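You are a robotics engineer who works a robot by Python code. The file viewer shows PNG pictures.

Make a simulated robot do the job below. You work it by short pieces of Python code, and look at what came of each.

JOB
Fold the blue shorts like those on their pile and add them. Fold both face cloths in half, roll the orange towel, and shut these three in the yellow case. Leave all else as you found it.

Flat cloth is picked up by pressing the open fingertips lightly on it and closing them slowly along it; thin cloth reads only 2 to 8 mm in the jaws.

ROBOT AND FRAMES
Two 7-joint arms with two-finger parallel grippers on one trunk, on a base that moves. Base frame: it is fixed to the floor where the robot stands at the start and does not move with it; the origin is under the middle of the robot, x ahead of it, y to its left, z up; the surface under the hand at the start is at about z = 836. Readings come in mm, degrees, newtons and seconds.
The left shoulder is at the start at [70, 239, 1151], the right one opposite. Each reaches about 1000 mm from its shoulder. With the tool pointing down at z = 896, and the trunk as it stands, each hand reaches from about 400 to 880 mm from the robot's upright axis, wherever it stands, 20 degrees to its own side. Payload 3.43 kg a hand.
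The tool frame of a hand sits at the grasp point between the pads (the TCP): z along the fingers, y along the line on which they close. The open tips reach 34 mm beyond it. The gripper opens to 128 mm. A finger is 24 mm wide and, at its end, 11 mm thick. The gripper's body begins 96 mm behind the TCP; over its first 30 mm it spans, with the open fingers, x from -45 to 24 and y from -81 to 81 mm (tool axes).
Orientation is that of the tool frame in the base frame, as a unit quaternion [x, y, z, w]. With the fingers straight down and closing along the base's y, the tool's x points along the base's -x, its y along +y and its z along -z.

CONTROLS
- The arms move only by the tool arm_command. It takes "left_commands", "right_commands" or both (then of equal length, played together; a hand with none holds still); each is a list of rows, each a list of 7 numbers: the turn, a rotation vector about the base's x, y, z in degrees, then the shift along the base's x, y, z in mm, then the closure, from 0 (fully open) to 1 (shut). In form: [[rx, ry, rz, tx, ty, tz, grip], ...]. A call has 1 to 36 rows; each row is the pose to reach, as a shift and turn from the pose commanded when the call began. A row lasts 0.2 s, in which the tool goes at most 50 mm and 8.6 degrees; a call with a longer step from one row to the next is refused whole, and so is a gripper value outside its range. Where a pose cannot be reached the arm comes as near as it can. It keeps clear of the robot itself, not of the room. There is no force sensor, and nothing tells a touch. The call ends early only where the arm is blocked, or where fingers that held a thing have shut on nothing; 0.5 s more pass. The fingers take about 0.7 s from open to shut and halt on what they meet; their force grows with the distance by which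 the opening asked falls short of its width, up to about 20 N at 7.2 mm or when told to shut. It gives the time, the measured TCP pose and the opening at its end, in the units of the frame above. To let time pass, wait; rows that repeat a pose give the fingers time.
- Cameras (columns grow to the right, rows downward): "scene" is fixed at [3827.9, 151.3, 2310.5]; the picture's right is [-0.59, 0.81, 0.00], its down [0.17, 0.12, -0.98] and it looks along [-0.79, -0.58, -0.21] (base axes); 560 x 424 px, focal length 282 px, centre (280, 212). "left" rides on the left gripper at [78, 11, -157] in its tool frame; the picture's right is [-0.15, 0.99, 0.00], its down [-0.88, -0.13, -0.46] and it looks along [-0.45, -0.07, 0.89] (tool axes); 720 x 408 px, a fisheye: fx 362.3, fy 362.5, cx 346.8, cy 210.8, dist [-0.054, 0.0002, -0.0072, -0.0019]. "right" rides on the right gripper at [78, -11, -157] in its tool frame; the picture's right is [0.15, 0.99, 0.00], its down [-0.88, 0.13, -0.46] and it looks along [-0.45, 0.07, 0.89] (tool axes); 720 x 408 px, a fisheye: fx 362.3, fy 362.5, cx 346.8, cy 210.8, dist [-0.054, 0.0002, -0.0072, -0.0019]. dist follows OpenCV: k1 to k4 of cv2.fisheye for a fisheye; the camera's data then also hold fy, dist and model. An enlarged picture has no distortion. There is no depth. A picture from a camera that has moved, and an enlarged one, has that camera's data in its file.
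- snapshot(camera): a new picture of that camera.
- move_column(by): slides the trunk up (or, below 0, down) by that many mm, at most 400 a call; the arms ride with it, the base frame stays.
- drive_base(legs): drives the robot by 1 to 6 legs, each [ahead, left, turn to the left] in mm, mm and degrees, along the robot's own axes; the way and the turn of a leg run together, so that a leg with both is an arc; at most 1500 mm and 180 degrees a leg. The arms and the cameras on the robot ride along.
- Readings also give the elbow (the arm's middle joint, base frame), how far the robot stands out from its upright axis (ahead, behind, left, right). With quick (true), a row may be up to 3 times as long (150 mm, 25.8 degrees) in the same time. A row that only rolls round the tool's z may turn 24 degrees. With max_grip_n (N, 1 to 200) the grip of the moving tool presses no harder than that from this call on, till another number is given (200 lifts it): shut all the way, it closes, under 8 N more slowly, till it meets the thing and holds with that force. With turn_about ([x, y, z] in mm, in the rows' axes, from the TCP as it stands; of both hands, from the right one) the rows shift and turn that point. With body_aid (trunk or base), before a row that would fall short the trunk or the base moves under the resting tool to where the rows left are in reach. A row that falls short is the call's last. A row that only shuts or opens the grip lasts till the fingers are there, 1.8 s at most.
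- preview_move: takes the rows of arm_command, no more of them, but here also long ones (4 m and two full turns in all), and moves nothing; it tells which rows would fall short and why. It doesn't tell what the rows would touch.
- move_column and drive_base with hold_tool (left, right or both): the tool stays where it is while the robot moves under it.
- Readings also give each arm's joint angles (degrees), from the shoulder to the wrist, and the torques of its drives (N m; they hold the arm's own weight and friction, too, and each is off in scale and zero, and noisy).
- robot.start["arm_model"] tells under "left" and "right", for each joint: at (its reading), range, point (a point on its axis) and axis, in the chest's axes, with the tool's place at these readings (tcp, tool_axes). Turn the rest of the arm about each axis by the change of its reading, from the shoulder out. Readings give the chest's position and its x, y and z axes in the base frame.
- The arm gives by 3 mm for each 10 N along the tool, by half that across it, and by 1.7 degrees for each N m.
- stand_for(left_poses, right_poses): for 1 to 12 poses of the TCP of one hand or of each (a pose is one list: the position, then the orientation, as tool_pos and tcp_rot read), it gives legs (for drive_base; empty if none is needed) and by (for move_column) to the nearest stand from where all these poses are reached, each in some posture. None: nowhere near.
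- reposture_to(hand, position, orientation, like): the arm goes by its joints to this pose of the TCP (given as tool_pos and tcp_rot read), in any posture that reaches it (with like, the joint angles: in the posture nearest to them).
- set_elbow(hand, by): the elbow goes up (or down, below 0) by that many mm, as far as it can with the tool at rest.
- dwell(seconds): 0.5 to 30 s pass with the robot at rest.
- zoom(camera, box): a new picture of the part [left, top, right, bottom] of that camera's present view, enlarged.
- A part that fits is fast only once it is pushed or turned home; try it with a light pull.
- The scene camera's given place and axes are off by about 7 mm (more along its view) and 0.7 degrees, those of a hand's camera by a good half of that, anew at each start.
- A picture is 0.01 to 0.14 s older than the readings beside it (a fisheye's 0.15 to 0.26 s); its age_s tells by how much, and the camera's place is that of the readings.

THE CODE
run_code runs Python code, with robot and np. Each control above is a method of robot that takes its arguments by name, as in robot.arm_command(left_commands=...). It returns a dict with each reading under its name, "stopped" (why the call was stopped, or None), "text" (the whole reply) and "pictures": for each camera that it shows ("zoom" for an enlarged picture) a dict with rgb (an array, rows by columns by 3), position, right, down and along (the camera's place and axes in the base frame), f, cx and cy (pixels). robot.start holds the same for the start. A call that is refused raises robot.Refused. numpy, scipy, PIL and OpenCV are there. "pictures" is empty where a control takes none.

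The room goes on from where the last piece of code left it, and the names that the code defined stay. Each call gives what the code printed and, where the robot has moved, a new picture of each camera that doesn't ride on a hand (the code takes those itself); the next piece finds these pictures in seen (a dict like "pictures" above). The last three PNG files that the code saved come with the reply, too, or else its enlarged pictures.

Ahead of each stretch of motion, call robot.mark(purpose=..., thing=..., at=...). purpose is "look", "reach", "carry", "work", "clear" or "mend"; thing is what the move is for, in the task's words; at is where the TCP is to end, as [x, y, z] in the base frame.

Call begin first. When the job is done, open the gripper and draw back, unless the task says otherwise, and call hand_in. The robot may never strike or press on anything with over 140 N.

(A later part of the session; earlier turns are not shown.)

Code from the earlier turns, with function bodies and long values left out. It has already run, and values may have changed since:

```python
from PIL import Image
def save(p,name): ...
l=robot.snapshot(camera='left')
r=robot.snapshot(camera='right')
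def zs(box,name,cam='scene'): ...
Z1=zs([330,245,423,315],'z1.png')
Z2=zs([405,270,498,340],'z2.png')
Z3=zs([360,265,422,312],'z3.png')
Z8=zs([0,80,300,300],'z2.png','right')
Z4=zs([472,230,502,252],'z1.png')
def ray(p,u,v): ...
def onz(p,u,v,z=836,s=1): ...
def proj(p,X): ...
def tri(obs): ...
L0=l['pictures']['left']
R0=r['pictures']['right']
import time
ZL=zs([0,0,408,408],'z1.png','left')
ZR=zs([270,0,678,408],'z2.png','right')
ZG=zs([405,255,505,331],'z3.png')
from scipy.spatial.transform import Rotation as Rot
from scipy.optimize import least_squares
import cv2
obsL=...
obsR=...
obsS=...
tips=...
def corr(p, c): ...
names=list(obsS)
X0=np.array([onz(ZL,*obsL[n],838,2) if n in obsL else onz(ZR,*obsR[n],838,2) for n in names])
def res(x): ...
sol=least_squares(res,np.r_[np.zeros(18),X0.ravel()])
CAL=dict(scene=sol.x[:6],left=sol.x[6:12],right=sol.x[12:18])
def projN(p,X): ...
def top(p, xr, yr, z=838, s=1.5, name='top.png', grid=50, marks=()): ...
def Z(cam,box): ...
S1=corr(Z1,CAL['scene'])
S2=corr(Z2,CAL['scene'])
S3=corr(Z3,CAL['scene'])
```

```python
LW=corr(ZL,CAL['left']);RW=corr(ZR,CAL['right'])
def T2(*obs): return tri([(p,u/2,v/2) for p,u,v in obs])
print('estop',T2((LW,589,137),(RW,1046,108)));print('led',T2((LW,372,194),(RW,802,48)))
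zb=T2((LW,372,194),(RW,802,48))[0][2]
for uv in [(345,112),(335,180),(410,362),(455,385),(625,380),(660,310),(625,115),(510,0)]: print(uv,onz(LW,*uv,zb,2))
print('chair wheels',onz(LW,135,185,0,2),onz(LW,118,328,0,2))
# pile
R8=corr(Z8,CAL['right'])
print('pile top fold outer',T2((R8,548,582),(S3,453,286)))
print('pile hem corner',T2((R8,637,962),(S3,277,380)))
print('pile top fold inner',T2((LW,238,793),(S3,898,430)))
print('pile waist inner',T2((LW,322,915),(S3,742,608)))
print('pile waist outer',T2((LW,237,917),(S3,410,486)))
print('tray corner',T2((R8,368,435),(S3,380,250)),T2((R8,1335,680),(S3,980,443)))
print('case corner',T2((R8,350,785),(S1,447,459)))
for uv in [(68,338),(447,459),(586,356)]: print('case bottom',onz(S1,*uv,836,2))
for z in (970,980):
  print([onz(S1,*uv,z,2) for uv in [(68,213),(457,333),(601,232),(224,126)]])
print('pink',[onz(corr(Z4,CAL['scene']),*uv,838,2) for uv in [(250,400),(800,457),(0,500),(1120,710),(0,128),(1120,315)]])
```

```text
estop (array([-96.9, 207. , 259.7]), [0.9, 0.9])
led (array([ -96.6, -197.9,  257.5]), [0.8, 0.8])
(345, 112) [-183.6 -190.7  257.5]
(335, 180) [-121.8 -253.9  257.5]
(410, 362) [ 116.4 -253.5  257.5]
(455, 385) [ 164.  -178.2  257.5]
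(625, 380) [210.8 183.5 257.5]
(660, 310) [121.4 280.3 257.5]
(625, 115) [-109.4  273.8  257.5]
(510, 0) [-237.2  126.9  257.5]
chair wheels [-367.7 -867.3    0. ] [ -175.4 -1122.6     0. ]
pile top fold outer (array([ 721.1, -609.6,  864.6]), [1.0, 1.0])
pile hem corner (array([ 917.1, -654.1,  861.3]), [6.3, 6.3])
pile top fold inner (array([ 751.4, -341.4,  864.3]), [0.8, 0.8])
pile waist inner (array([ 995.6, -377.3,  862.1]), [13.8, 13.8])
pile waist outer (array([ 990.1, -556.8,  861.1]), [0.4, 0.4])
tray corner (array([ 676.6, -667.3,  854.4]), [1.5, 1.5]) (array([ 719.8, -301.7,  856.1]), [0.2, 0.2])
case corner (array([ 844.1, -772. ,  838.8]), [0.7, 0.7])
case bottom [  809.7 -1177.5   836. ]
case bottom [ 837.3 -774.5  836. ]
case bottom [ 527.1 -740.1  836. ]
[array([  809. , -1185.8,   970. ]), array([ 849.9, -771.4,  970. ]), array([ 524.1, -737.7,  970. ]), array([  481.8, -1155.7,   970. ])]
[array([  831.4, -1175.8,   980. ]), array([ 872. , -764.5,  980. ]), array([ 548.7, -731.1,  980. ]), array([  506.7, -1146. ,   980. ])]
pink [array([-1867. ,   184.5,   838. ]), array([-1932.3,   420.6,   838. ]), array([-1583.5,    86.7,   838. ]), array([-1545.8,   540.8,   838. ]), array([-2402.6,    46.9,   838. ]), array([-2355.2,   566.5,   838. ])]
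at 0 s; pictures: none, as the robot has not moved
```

```python
from scipy.spatial.transform import Slerp
from scipy.interpolate import PchipInterpolator, CubicSpline
AM=robot.start['arm_model']
RD=Rot.from_quat([0,1,0,0])
def rv(ax,deg): return Rot.from_rotvec(np.radians(deg)*np.array(ax,float)/np.linalg.norm(ax))
def ori(yaw=0,fwd=0,left=0):
    # fingers down, turned by yaw about z; then fingers tilted toward +x (fwd) and toward +y (left)
    return rv([1,0,0],left)*rv([0,1,0],-fwd)*rv([0,0,1],yaw)*RD
def G(w): return float(np.clip(1-w/128,0,1))
class P:
    def __init__(s,p,R,w): s.p=np.array(p,float);s.R=R;s.w=float(w)
    def tip(s): return s.p+s.R.apply([0,0,34])
    def sh(s,d=(0,0,0),w=None,R=None): return P(s.p+np.array(d,float),s.R if R is None else R,s.w if w is None else w)
    def __repr__(s): return f'P({s.p.round(1)},tip={s.tip().round(1)},z={s.R.apply([0,0,1]).round(2)},y={s.R.apply([0,1,0]).round(2)},w={s.w:.0f})'
def TP(tip,R,w): return P(np.array(tip,float)-R.apply([0,0,34]),R,w)
LAST=robot.start;CMD={}
def meas(h,r=None):
    r=r or LAST;return P(r[h+'_tool_pos'],Rot.from_quat(r[h+'_tcp_rot']),r[h+'_gripper_width'])
def sync(hs=('left','right')):
    for h in hs:
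        m=meas(h);m.w=CMD[h].w if h in CMD else 128;CMD[h]=m
sync()
def rows(h,ps):
    c=CMD[h];return [[*np.degrees((q.R*c.R.inv()).as_rotvec()).round(3).tolist(),*(q.p-c.p).round(2).tolist(),G(q.w)] for q in ps]
def path(keys,n=None,v=40,wv=7,ease=True):
    # smooth path through key poses; returns poses after the first
    pts=np.array([k.p for k in keys]);d=[0]
    for a,b in zip(keys,keys[1:]):
        d.append(d[-1]+max(np.linalg.norm(b.p-a.p)/v,np.degrees((b.R*a.R.inv()).magnitude())/wv,0.05))
    d=np.array(d);sp=PchipInterpolator(d,pts);sl=Slerp(d,Rot.concatenate([k.R for k in keys]))
    def mk(n):
        u=np.arange(1,n+1)/n
        if ease:u=0.55*u+0.45*(0.5-0.5*np.cos(np.pi*u))
        t=np.clip(u*d[-1],0,d[-1]);return [P(sp(x),sl(x),np.interp(x,d,[k.w for k in keys])) for x in t]
    if n: return mk(n)
    n=max(1,int(np.ceil(d[-1])))
    while True:
        o=mk(n)
        if okay([keys[0]]+o): return o
        n+=1
def okay(ps): return all(np.linalg.norm(b.p-a.p)<49.5 and np.degrees((b.R*a.R.inv()).magnitude())<8.5 for a,b in zip(ps,ps[1:]))
def both(kl,kr,**k):
    n=max(len(path(kl,**k)),len(path(kr,**k)));return path(kl,n=n,**k),path(kr,n=n,**k)
def rep(r=None):
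    r=r or LAST
    print('t',r['t'],'stopped',r['stopped'],'base',r.get('robot x, y, heading'))
    for h in ('left','right'):
        m=meas(h,r);print(' ',h,'tip',m.tip().round(1),'err',(m.p-CMD[h].p).round(1),round(np.degrees((m.R*CMD[h].R.inv()).magnitude()),1),'w',m.w,'q',np.round(r[h+'_joint angles']).astype(int).tolist(),'elb',r[h+'_elbow'])
def play(L=None,R=None,quiet=False,**kw):
    global LAST
    n=max(len(L or []),len(R or []))
    if L: L=L+[L[-1]]*(n-len(L))
    if R: R=R+[R[-1]]*(n-len(R))
    for i in range(0,n,36):
        a={}
        if L:a['left_commands']=rows('left',L[i:i+36])
        if R:a['right_commands']=rows('right',R[i:i+36])
        LAST=robot.arm_command(**a,**kw)
        if L:CMD['left']=L[min(i+36,n)-1]
        if R:CMD['right']=R[min(i+36,n)-1]
        short=any(np.linalg.norm(meas(h).p-CMD[h].p)>12 for h in CMD)
        if LAST['stopped'] or short:
            print(LAST['text']);rep();sync([h for h,x in (('left',L),('right',R)) if x]);return False
    if not quiet: rep()
    return True
def prev(L=None,R=None):
    n=max(len(L or []),len(R or []));a={}
    idx=np.unique(np.linspace(0,n-1,min(n,36)).round().astype(int))
    if L:L=L+[L[-1]]*(n-len(L));a['left_commands']=rows('left',[L[i] for i in idx])
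    if R:R=R+[R[-1]]*(n-len(R));a['right_commands']=rows('right',[R[i] for i in idx])
    print(robot.preview_move(**a)['text'])
def drive_to(*goals,**kw):
    # goals (x,y,heading) in the base frame; each leg is an arc with steady body speeds
    global LAST
    x,y,h=LAST['robot x, y, heading'];legs=[]
    for gx,gy,gh in goals:
        dh=(gh-h+180)%360-180;a=np.radians(dh)
        loc=rv([0,0,1],-h).apply([gx-x,gy-y,0])[:2]
        if abs(a)>1e-4 and ARC:
            V=np.array([[np.sin(a),-(1-np.cos(a))],[1-np.cos(a),np.sin(a)]])/a;loc=np.linalg.solve(V,loc)
        legs.append([round(float(loc[0]),1),round(float(loc[1]),1),round(float(dh),2)]);x,y,h=gx,gy,gh
    print('legs',legs);LAST=robot.drive_base(legs=legs,**kw);sync();rep()
    if LAST['stopped']:print(LAST['text'])
ARC=True
def fk(h,q):
    m=AM[h];R=Rot.identity();t=np.zeros(3);pts=[]
    for i in range(7):
        pt=np.array(m['point'][i]);pts.append(R.apply(pt)+t)
        Ri=rv(m['axis'][i],q[i]-m['at'][i]);t=t+R.apply(pt-Ri.apply(pt));R=R*Ri
    return R.apply(m['tcp'])+t,R*Rot.from_matrix(np.array(m['tool_axes']).T),np.array(pts)
def ik(h,pose,base,q0=None,cz=1150):
    Rb=rv([0,0,1],base[2]);ob=np.array([base[0],base[1],cz])+Rb.apply([9.6,0,0])
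    p=Rb.inv().apply(pose.p-ob);Rg=Rb.inv()*pose.R
    q0=np.array(AM[h]['at'] if q0 is None else q0,float);rg=np.array(AM[h]['range'])
    def f(q):
        a,b,_=fk(h,q);return np.r_[a-p,np.degrees((b*Rg.inv()).as_rotvec())*5,(q-q0)*0.01]
    s=least_squares(f,np.clip(q0,rg[:,0]+1.1,rg[:,1]-1.1),bounds=(rg[:,0]+1,rg[:,1]-1))
    return s.x,np.linalg.norm(s.fun[:6]),Rb.apply(fk(h,s.x)[2])+ob
def armgap(A,B):
    def smp(X): return np.vstack([np.linspace(X[i],X[j],12) for i,j in ((1,3),(3,5),(5,6))])
    return np.linalg.norm(smp(A)[:,None]-smp(B)[None],axis=2).min()
def chk(base,Ls,Rs,cz=1150):
    ql=LAST['left_joint angles'];qr=LAST['right_joint angles']
    for a,b in zip(Ls,Rs):
        s=''
        if a: ql,el,A=ik('left',a,base,ql,cz);s+=f'L {el:.0f} {ql.round().astype(int).tolist()} '
        if b: qr,er,B=ik('right',b,base,qr,cz);s+=f'R {er:.0f} {qr.round().astype(int).tolist()} '
        if a and b:s+=f'gap {armgap(A,B):.0f}'
        print(s)
Ls=[TP([513,189,836],ori(1.3),56),TP([515,20,960],ori(1.3,0,15),0),TP([520,-110,850],ori(1.3,0,30),0)]
Rs=[TP([925,311,838],ori(1.3,10),56),TP([930,30,1060],ori(1.3,10,15),0),TP([936,-215,850],ori(1.3,10,30),0)]
for b in [(80,40,38),(85,80,35),(80,40,30)]:
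    print(b);chk(b,Ls,Rs)
```

```text
(80, 40, 38)
L 0 [91, -4, -98, 103, 89, -82, 70] R 0 [89, 24, -98, 49, -94, 79, -117] gap 212
L 62 [108, -22, -90, 96, 103, -88, 80] R 0 [106, 66, -87, 82, -86, 90, -125] gap 211
L 216 [75, -22, -90, 102, 71, -101, 83] R 0 [92, 91, -104, 74, -59, 61, -169] gap 225
(85, 80, 35)
L 0 [91, -5, -98, 105, 89, -82, 77] R 0 [89, 26, -98, 55, -95, 79, -116] gap 207
L 75 [109, -22, -90, 96, 104, -86, 83] R 0 [105, 66, -86, 82, -85, 91, -128] gap 208
L 231 [76, -22, -90, 101, 73, -98, 86] R 0 [8, 86, -14, 69, -63, 67, -171] gap 228
(80, 40, 30)
L 0 [91, 5, -98, 110, 88, -82, 76] R 0 [88, 7, -98, 29, -92, 78, -128] gap 172
L 19 [105, -22, -90, 92, 102, -96, 85] R 0 [105, 54, -88, 75, -84, 88, -127] gap 188
L 174 [79, -22, -90, 97, 77, -103, 88] R 0 [82, 79, -92, 70, -61, 62, -167] gap 238
at 0 s; pictures: none, as the robot has not moved
```

```python
def score(bases,Ls,Rs,cz=1150,q0=(None,None)):
    ql,qr=q0;E=0;g=1e9
    for b,a,c in zip(bases,Ls,Rs):
        ql,el,A=ik('left',a,b,ql,cz);qr,er,B=ik('right',c,b,qr,cz);E=max(E,el,er);g=min(g,armgap(A,B))
    return round(E),round(g)
def W(t,l,y=1.3): return [TP([513,189,836],ori(y,t),56),TP([515,20,960],ori(y,t,l/2),0),TP([520,-110,850],ori(y,t,l),0)]
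def H(t,l,y=1.3): return [TP([925,311,838],ori(y,t),56),TP([930,30,1060],ori(y,t,l/2),0),TP([936,-215,850],ori(y,t,l),0)]
t0=time.time()
print('left=hem')
for b in [(80,40,-20),(95,160,-30),(110,280,-45),(120,400,-60),(95,160,-45),(80,40,-35)]:
    print(b,[score([b]*3,H(t,l),W(0,l2)) for t,l,l2 in ((15,0,30),(30,0,30),(40,10,30))])
print('right=hem')
for b in [(80,40,10),(65,-80,15),(50,-200,25),(65,-80,25),(35,-300,40)]:
    print(b,[score([b]*3,W(0,l2),H(t,l)) for t,l,l2 in ((15,20,0),(30,20,0),(40,20,10))])
print('end')
for b in [(720,690,-97),(680,695,-100),(760,685,-105)]:
    print(b,[score([b]*3,H(0,l,-178.7),W(0,l2,-178.7)) for l,l2 in ((0,0),(-10,0),(-20,-10))])
print(time.time()-t0)
```

```text
left=hem
(80, 40, -20) [(11, 222), (10, 242), (10, 207)]
(95, 160, -30) [(27, 250), (0, 245), (0, 193)]
(110, 280, -45) [(35, 274), (5, 233), (13, 188)]
(120, 400, -60) [(63, 285), (63, 244), (63, 204)]
(95, 160, -45) [(53, 235), (53, 236), (53, 233)]
(80, 40, -35) [(93, 243), (93, 247), (93, 232)]
right=hem
(80, 40, 10) [(47, 102), (9, 103), (0, 123)]
(65, -80, 15) [(99, 149), (67, 135), (51, 123)]
(50, -200, 25) [(141, 174), (140, 145), (173, 120)]
(65, -80, 25) [(65, 142), (104, 117), (136, 88)]
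(35, -300, 40) [(157, 192), (154, 162), (186, 136)]
end
(720, 690, -97) [(28, 418), (28, 418), (28, 418)]
(680, 695, -100) [(33, 412), (33, 418), (33, 418)]
(760, 685, -105) [(53, 403), (53, 403), (53, 403)]
17.62926697731018
at 0 s; pictures: none, as the robot has not moved
```

```python
CL0=np.array([554.4,21.6]);CLd=rv([0,0,1],1.3).apply([1,0,0])[:2];CLn=np.array([-CLd[1],CLd[0]])
def arc(tip0,endz,short,tilt,lean,n,k=0.12,yaw=1.3):
    rel=np.array(tip0[:2])-CL0;a=rel@CLd;d=rel@CLn;out=[]
    for i in range(1,n+1):
        u=i/n;u=0.6*u+0.4*(0.5-0.5*np.cos(np.pi*u));ph=np.pi*u
        r=d*(1-k*np.sin(ph))-short*u
        xy=CL0+a*CLd+r*np.cos(ph)*CLn;z=tip0[2]+r*np.sin(ph)+(endz-tip0[2])*u
        out.append(TP([*xy,z],ori(yaw,tilt*u**1.5,lean*u),0))
    return out
Ha=arc([925,283,836],852,5,27,0,22);Wa=arc([513,161,836],852,5,0,30,22)
for b in [(80,50,-20),(85,90,-24)]:
    print(b);chk(b,[TP([925,311,836],ori(1.3),56)]+Ha[3::3],[TP([513,189,836],ori(1.3),56)]+Wa[3::3])
print(Ha[-1],Wa[-1])
```

```text
(80, 50, -20)
L 0 [92, 51, -102, 60, 96, -81, 30] R 3 [81, -22, -90, 90, -98, 93, -90] gap 188
L 0 [100, 47, -101, 62, 97, -89, 36] R 0 [84, -14, -83, 99, -94, 95, -89] gap 228
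L 0 [106, 40, -100, 61, 98, -93, 42] R 0 [86, -7, -78, 105, -91, 95, -90] gap 258
L 0 [108, 29, -99, 56, 97, -93, 48] R 0 [85, 3, -73, 112, -88, 94, -93] gap 288
L 0 [106, 17, -99, 49, 95, -89, 53] R 0 [81, 14, -69, 117, -87, 92, -99] gap 307
L 0 [102, 6, -101, 42, 91, -82, 57] R 0 [75, 23, -68, 119, -87, 89, -108] gap 285
L 0 [96, -1, -104, 37, 85, -74, 61] R 0 [69, 29, -67, 119, -89, 85, -116] gap 263
L 0 [90, -4, -108, 36, 80, -67, 67] R 0 [64, 32, -68, 118, -91, 81, -122] gap 250
(85, 90, -24)
L 0 [92, 55, -103, 67, 96, -81, 36] R 0 [88, -21, -96, 93, -92, 85, -91] gap 205
L 0 [101, 50, -101, 68, 97, -89, 42] R 0 [91, -12, -89, 102, -88, 86, -91] gap 247
L 0 [107, 43, -100, 66, 98, -94, 47] R 0 [93, -4, -84, 107, -85, 86, -94] gap 277
L 0 [109, 31, -99, 59, 97, -94, 52] R 0 [92, 6, -80, 112, -82, 85, -98] gap 309
L 0 [107, 19, -100, 51, 94, -90, 56] R 0 [88, 17, -78, 116, -81, 84, -106] gap 320
L 0 [102, 7, -102, 41, 90, -83, 59] R 0 [83, 26, -77, 117, -82, 81, -115] gap 292
L 0 [95, -1, -105, 35, 85, -75, 63] R 0 [77, 32, -77, 116, -83, 77, -123] gap 267
L 0 [90, -4, -108, 33, 80, -68, 67] R 0 [72, 34, -78, 114, -84, 74, -129] gap 252
P([ 920.9 -217.7  882.3],tip=[ 936.4 -217.7  852. ],z=[ 0.45 -0.   -0.89],y=[-0.02  1.   -0.01],w=0) P([ 519.3 -131.5  881.4],tip=[ 519.3 -114.5  852. ],z=[ 0.    0.5  -0.87],y=[-0.02  0.87  0.5 ],w=0)
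at 0 s; pictures: none, as the robot has not moved
```

```python
robot.mark(purpose='reach',thing='blue shorts',at=[925,311,870])
drive_to((88,105,-23))
kl=[CMD['left'],TP([925,311,900],ori(1.3),56)]
kr=[CMD['right'],TP([560,-50,985],ori(-8),90),TP([513,189,900],ori(1.3),56)]
Lp,Rp=both(kl,kr);print(len(Lp));prev(Lp,Rp)
```

```text
legs [[70.0, 121.8, -22.9]]
t 2.2 stopped None base [90.3, 110.7, -22.8]
  left tip [ 811.9  163.9 1022.9] err [0. 0. 0.] 0.0 w 128.0 q [109, 47, -97, 90, 102, -97, 42] elb [637.0, 454.0, 1248.0]
  right tip [ 644.7 -359.5 1000. ] err [0. 0. 0.] 0.0 w 128.0 q [102, 33, -91, 81, -81, 97, -132] elb [326.0, -475.0, 1228.0]
15
every row is in reach
at 2 s; pictures: scene
```

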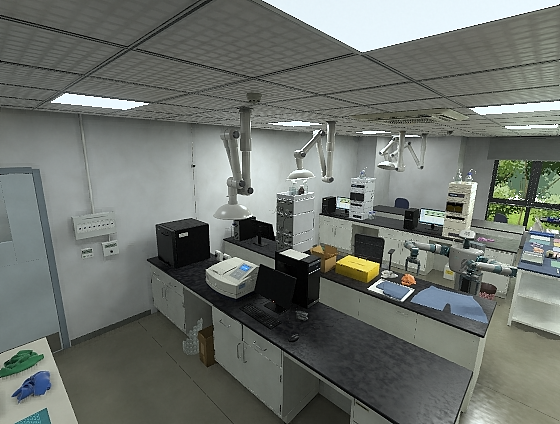

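```python
RA=Z('right',[140,0,548,408]);top(RA,(250,1100),(-950,-150),z=850,name='z1.png',s=1.3)
RAf=corr(robot.snapshot(camera='right')['pictures']['right'],CAL['right'])
play(Lp,Rp)
def show(p,name,k=1,marks=()):
    im=np.ascontiguousarray(p['rgb'])
    if k!=1: im=cv2.resize(im,None,fx=k,fy=k,interpolation=cv2.INTER_LANCZOS4)
    else: im=im.copy()
    for m in marks:
        u,v=proj(p,m)*k;cv2.circle(im,(int(u),int(v)),4,(255,0,0),1)
    Image.fromarray(im).save(name)
def snap(cam): return corr(robot.snapshot(camera=cam)['pictures'][cam],CAL[cam])
LB=snap('left');RB=snap('right')
a=top(LB,(780,1030),(200,420),z=840,s=3,name=None,grid=20);b=top(RB,(380,630),(80,300),z=842,s=3,name=None,grid=20)
Image.fromarray(np.hstack([a,b])).save('z2.png')
Image.fromarray(np.vstack([LB['rgb'],RB['rgb']])).save('z3.png')
```

```text
t 6.7 stopped None base [90.2, 110.8, -22.8]
  left tip [923.8 311.6 900.8] err [-1.2  0.5  0.8] 0.2 w 56.0 q [98, 53, -100, 69, 95, -88, 39] elb [632.0, 490.0, 1184.0]
  right tip [512.5 189.2 901.1] err [-0.7  0.2  1.1] 0.4 w 56.0 q [98, -17, -92, 99, -84, 84, -88] elb [491.0, -149.0, 1204.0]
at 7 s; pictures: scene, z1.png, z2.png, z3.png
```

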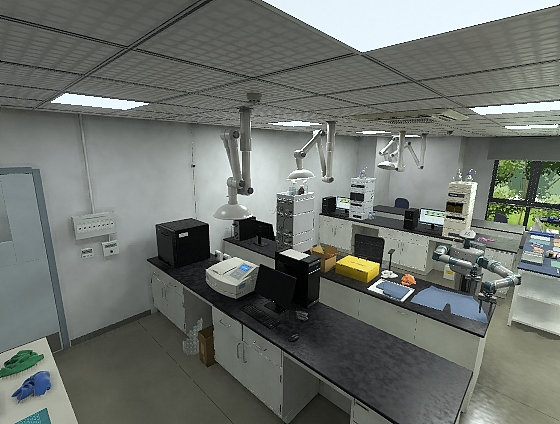

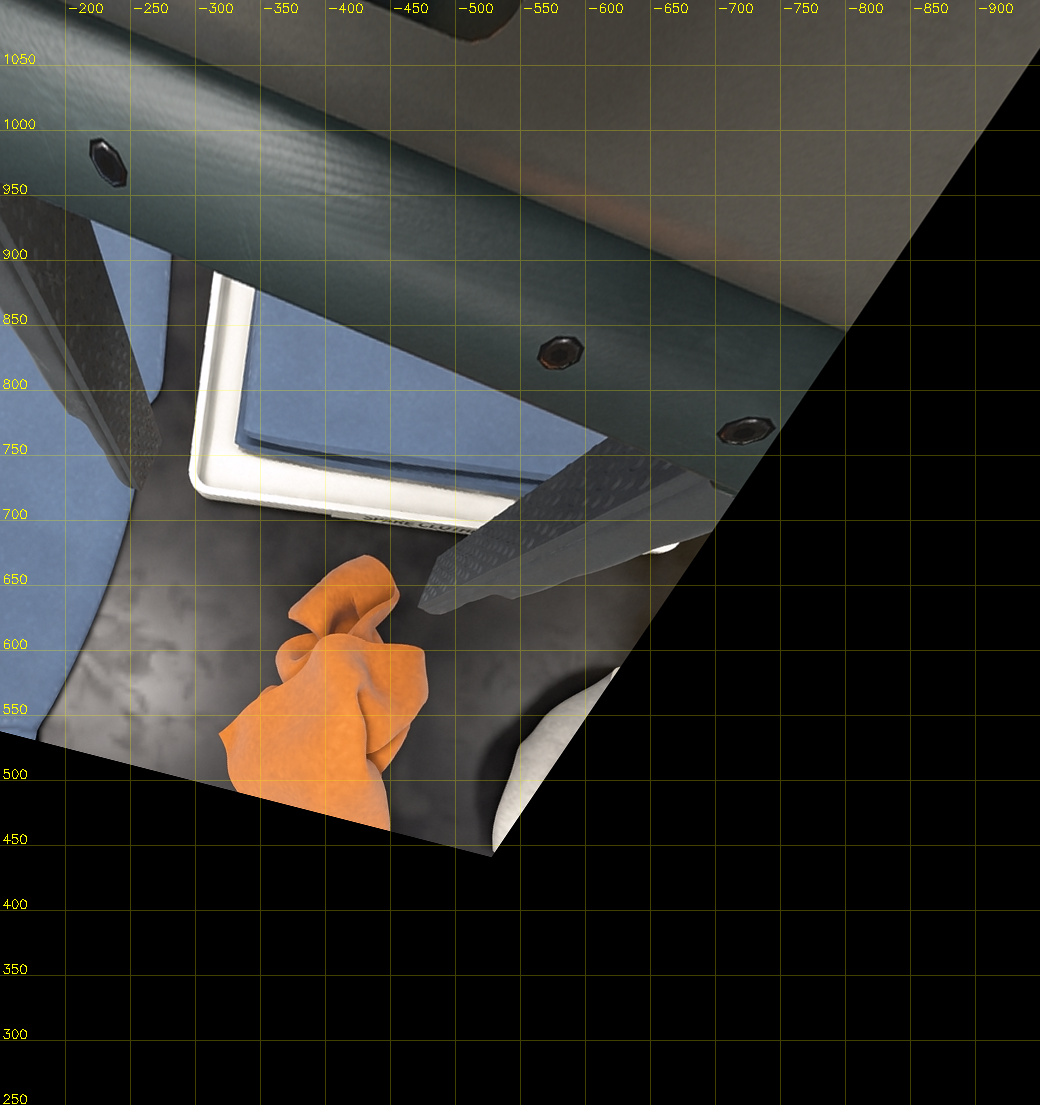

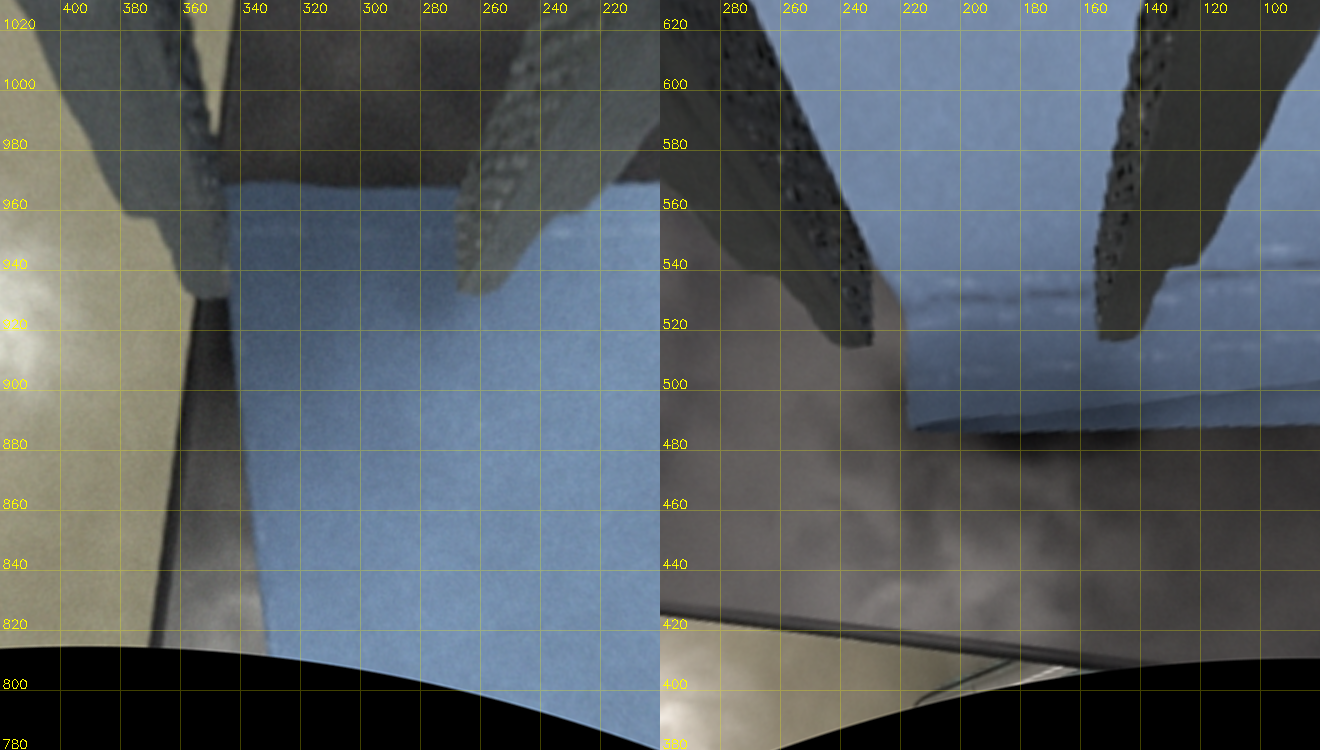

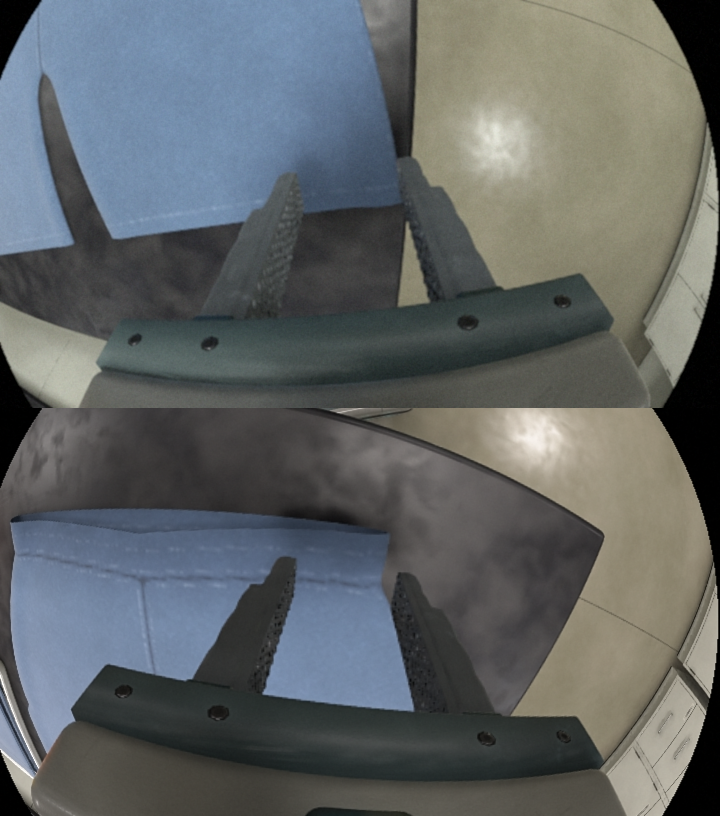

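```python
tq0={h:np.array(LAST[h+'_joint torques']) for h in CMD}
Lp,Rp=both([CMD['left'],TP([928,309,850],ori(1.3),56)],[CMD['right'],TP([513,186,850],ori(1.3),56)],v=30)
Lp+=[TP([928,309,z],ori(1.3),56) for z in (842,838,835.5)];Rp+=[TP([513,186,z],ori(1.3),56) for z in (842,838,835.5)]
play(Lp,Rp)
for h in CMD: print(np.array(LAST[h+'_joint torques'])-tq0[h])
def hands(name='z3.png',k=1):
    global LB,RB
    LB=snap('left');RB=snap('right');Image.fromarray(np.vstack([LB['rgb'],RB['rgb']])).resize((720*k,816*k),Image.LANCZOS).save(name)
hands()
SV=Z('scene',[410,270,503,340]);show(SV,'z1.png',2)
```

```text
t 8.2 stopped None base [90.3, 110.8, -22.8]
  left tip [926.8 308.9 838.8] err [-1.2 -0.1  3.3] 0.2 w 56.0 q [93, 52, -102, 67, 95, -82, 38] elb [636.0, 483.0, 1158.0]
  right tip [511.9 186.3 839.1] err [-1.2  0.4  3.6] 0.3 w 56.0 q [93, -18, -98, 99, -89, 81, -88] elb [494.0, -147.0, 1166.0]
[-2.8  -0.32 -0.8  -0.55 -0.16  0.15 -0.22]
[-3.01 -2.35 -3.16  0.85  0.09  0.13 -0.12]
at 8 s; pictures: scene, z3.png, z1.png
```

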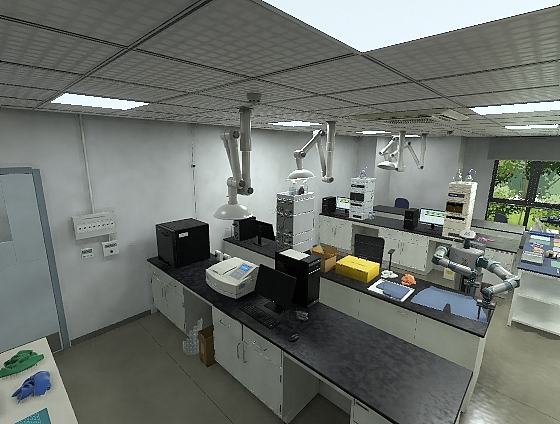

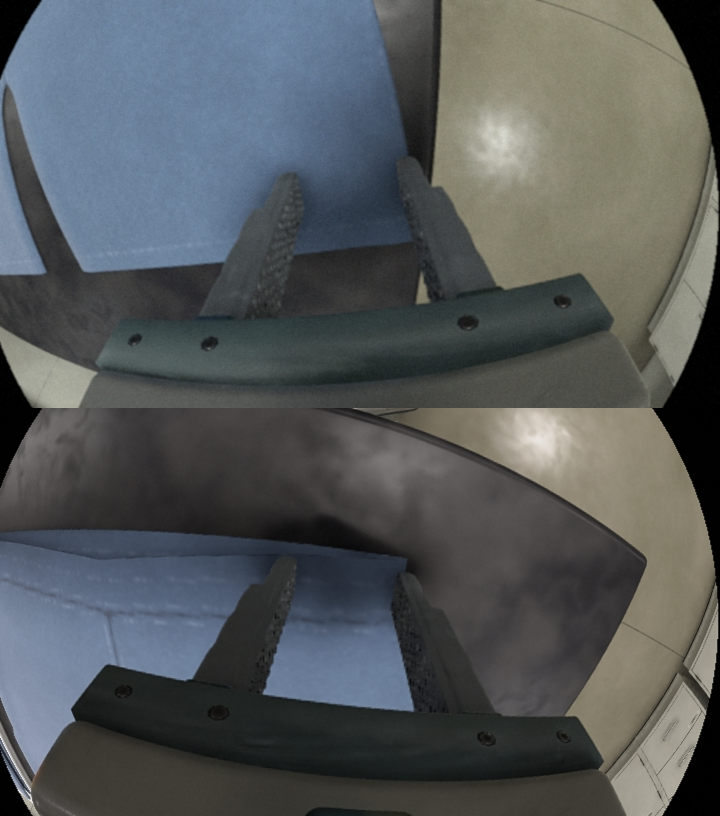

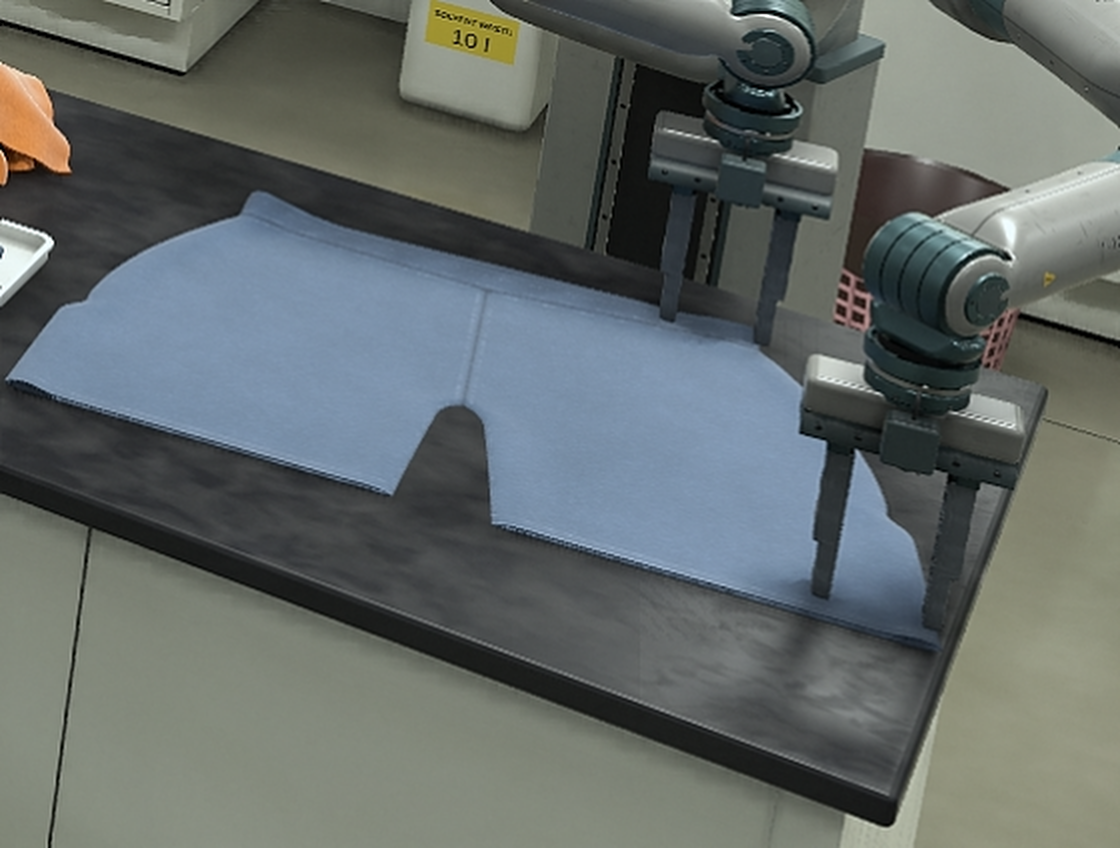

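```python
def pinch(c,sgn,frac=0.9,step=8,wend=5):
    # close along the tool's y; the finger on side sgn (+1: tool +y) stays nearly still
    y=c.R.apply([0,1,0]);y[2]=0;y/=np.linalg.norm(y);out=[]
    for w in np.arange(c.w-step,13,-step): out.append(c.sh(sgn*y*frac*(c.w-w)/2,w=w))
    e=c.sh(sgn*y*frac*(c.w-wend)/2,w=0);return out+[e,e]
play(pinch(CMD['left'],-1),pinch(CMD['right'],-1))
hands()
SV=Z('scene',[440,280,503,328]);show(SV,'z1.png',2)
```

```text
t 9.9 stopped None base [90.2, 110.8, -22.7]
  left tip [927.2 287.2 838.8] err [-1.2  1.1  3.3] 0.2 w 11.5 q [92, 50, -102, 67, 95, -82, 40] elb [643.0, 469.0, 1157.0]
  right tip [512.8 164.9 839.4] err [-0.9  1.6  3.9] 0.5 w 6.7 q [93, -14, -98, 102, -90, 80, -88] elb [493.0, -171.0, 1167.0]
at 10 s; pictures: scene, z3.png, z1.png
```

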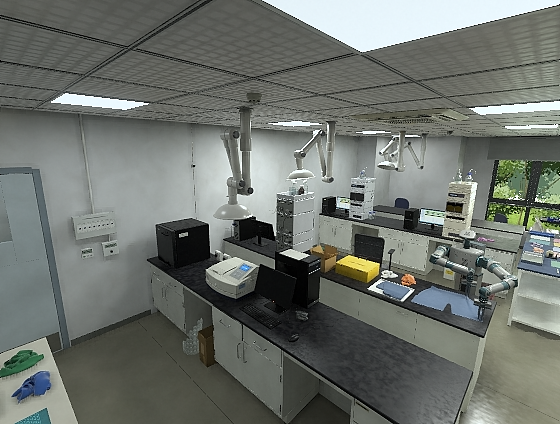

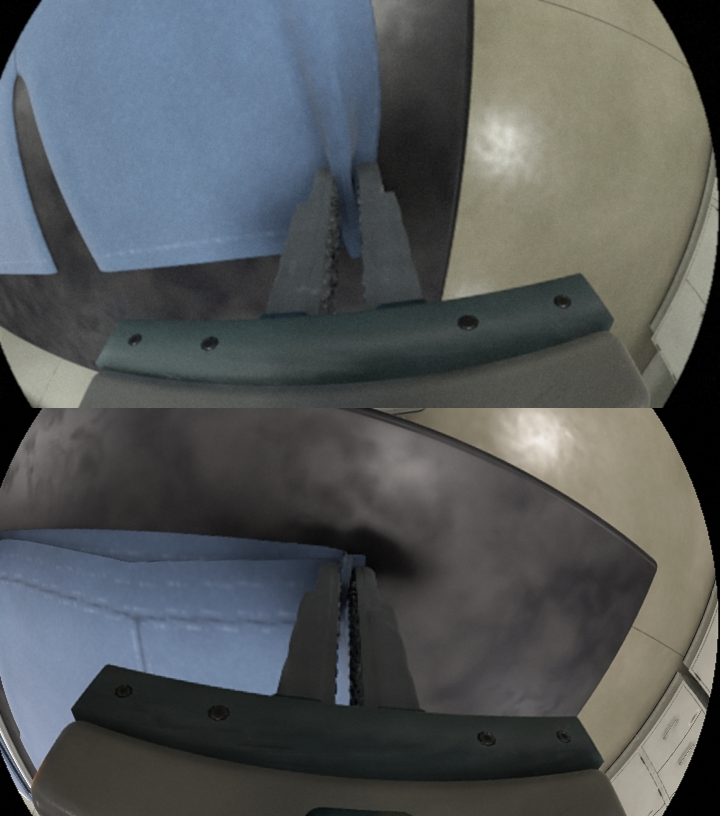

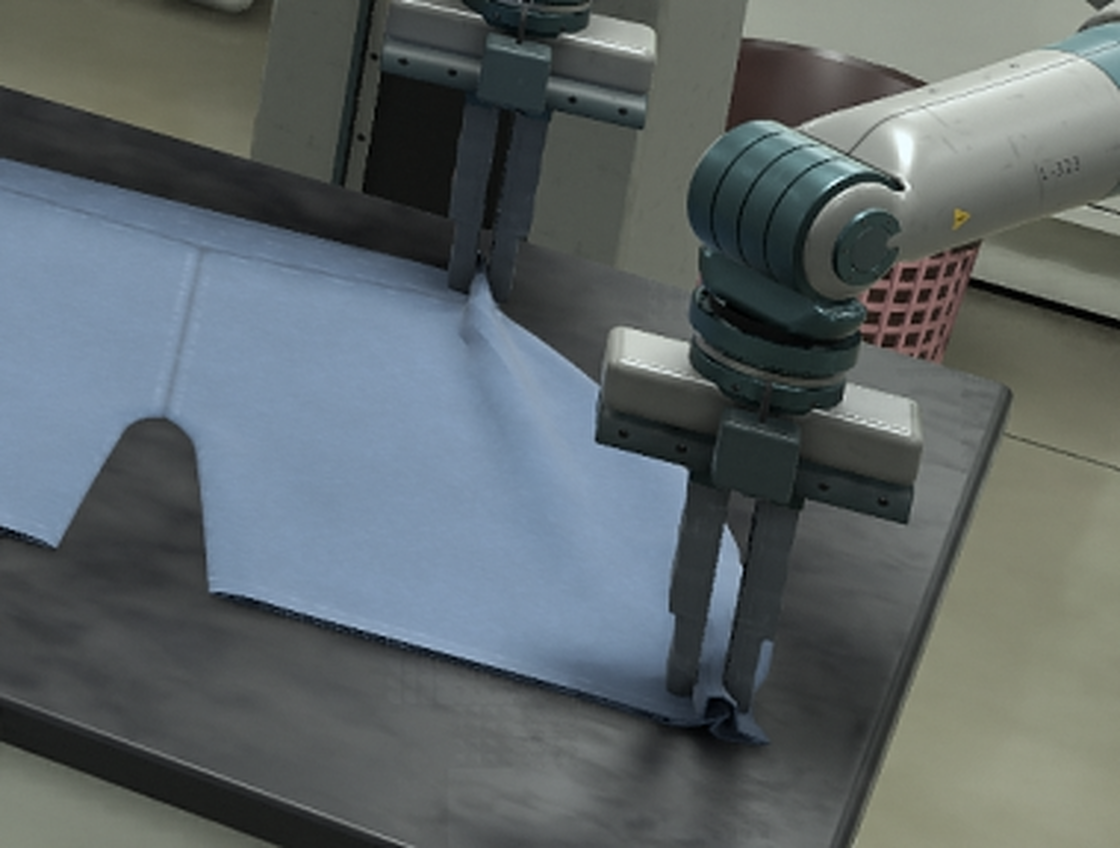

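```python
Ha=arc([927.5,286,839],852,8,28,0,24);Wa=arc([513,163,839],852,8,0,30,24)
prev(Ha,Wa)
robot.mark(purpose='work',thing='blue shorts',at=Ha[-1].p.tolist())
play(Ha[:21],Wa[:21])
hands()
def sv(box=(405,270,498,340),name='z1.png'):
    global SV
    SV=Z('scene',list(box));show(SV,name,2)
sv()
```

```text
every row is in reach
t 15.4 stopped None base [90.2, 110.7, -22.8]
  left tip [ 937.8 -203.4  919.5] err [-0.6 -3.2  1.6] 0.2 w 10.9 q [94, -8, -100, 24, 81, -75, 59] elb [601.0, 55.0, 1171.0]
  right tip [ 517.6 -104.5  888. ] err [-1.5 -0.2  0.7] 0.1 w 6.1 q [82, 37, -82, 118, -80, 72, -125] elb [309.0, -493.0, 1102.0]
at 15 s; pictures: scene, z3.png, z1.png
```

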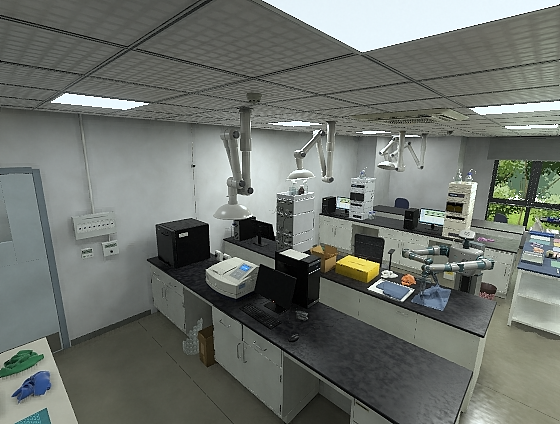

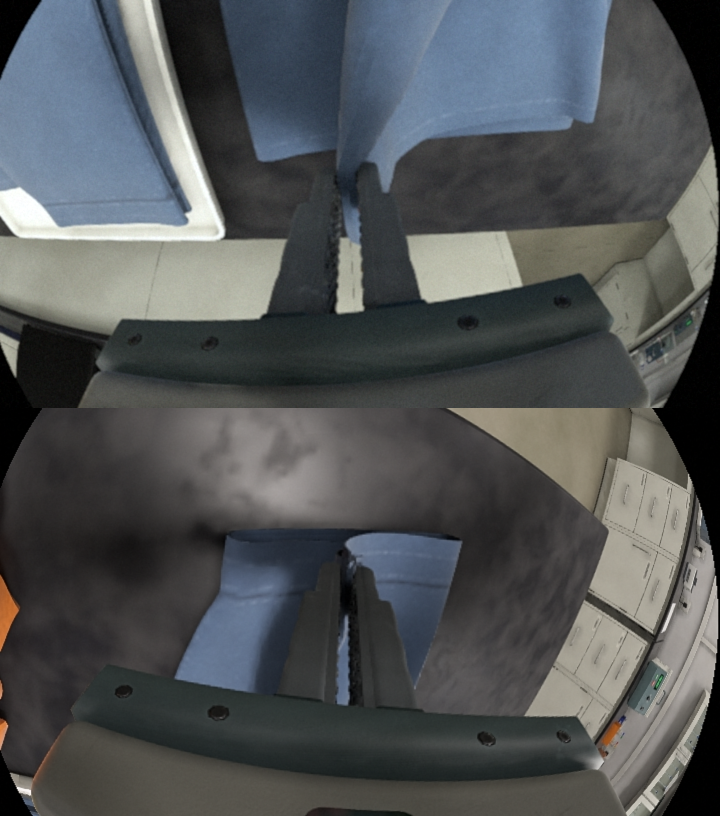

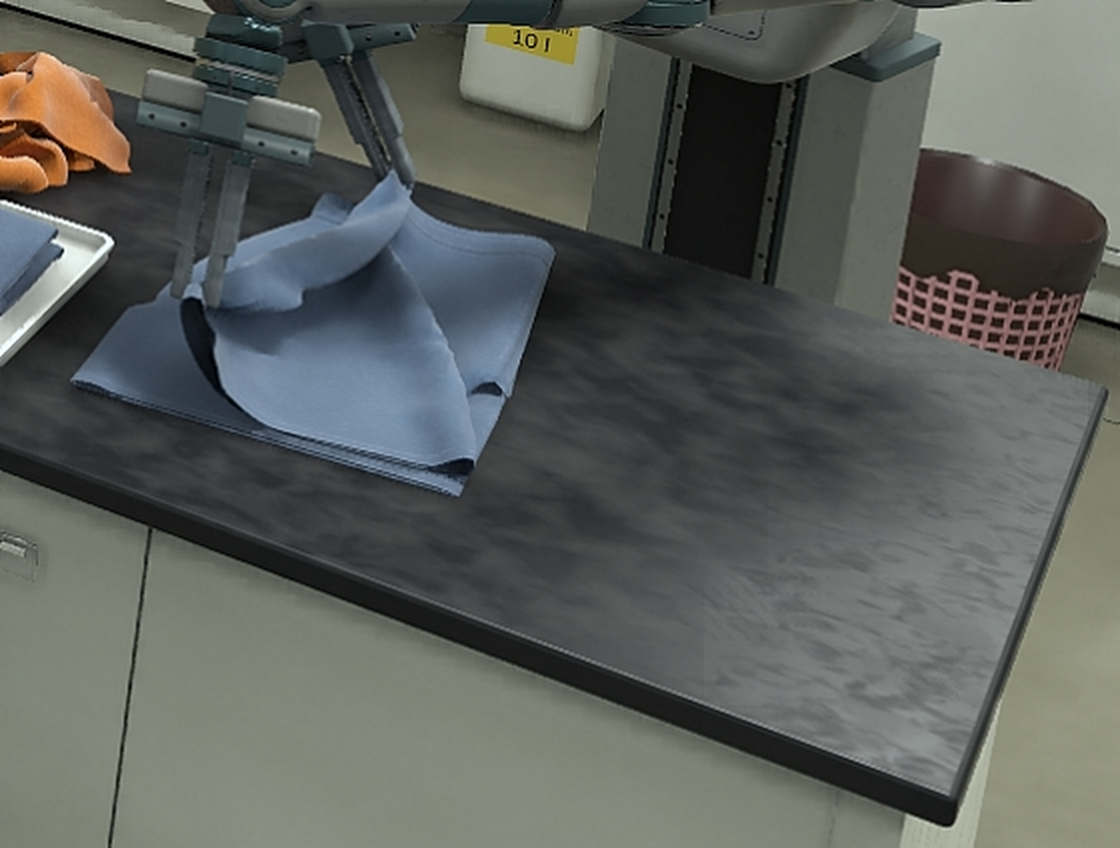

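```python
sv((408,278,460,317))
LW2=Z('left',[150,0,558,408]);show(LW2,'z2.png',2)
top(SV,(400,1050),(-350,100),name='z3.png',s=1.5);
```

```text
at 15 s; pictures: z1.png, z2.png, z3.png
```

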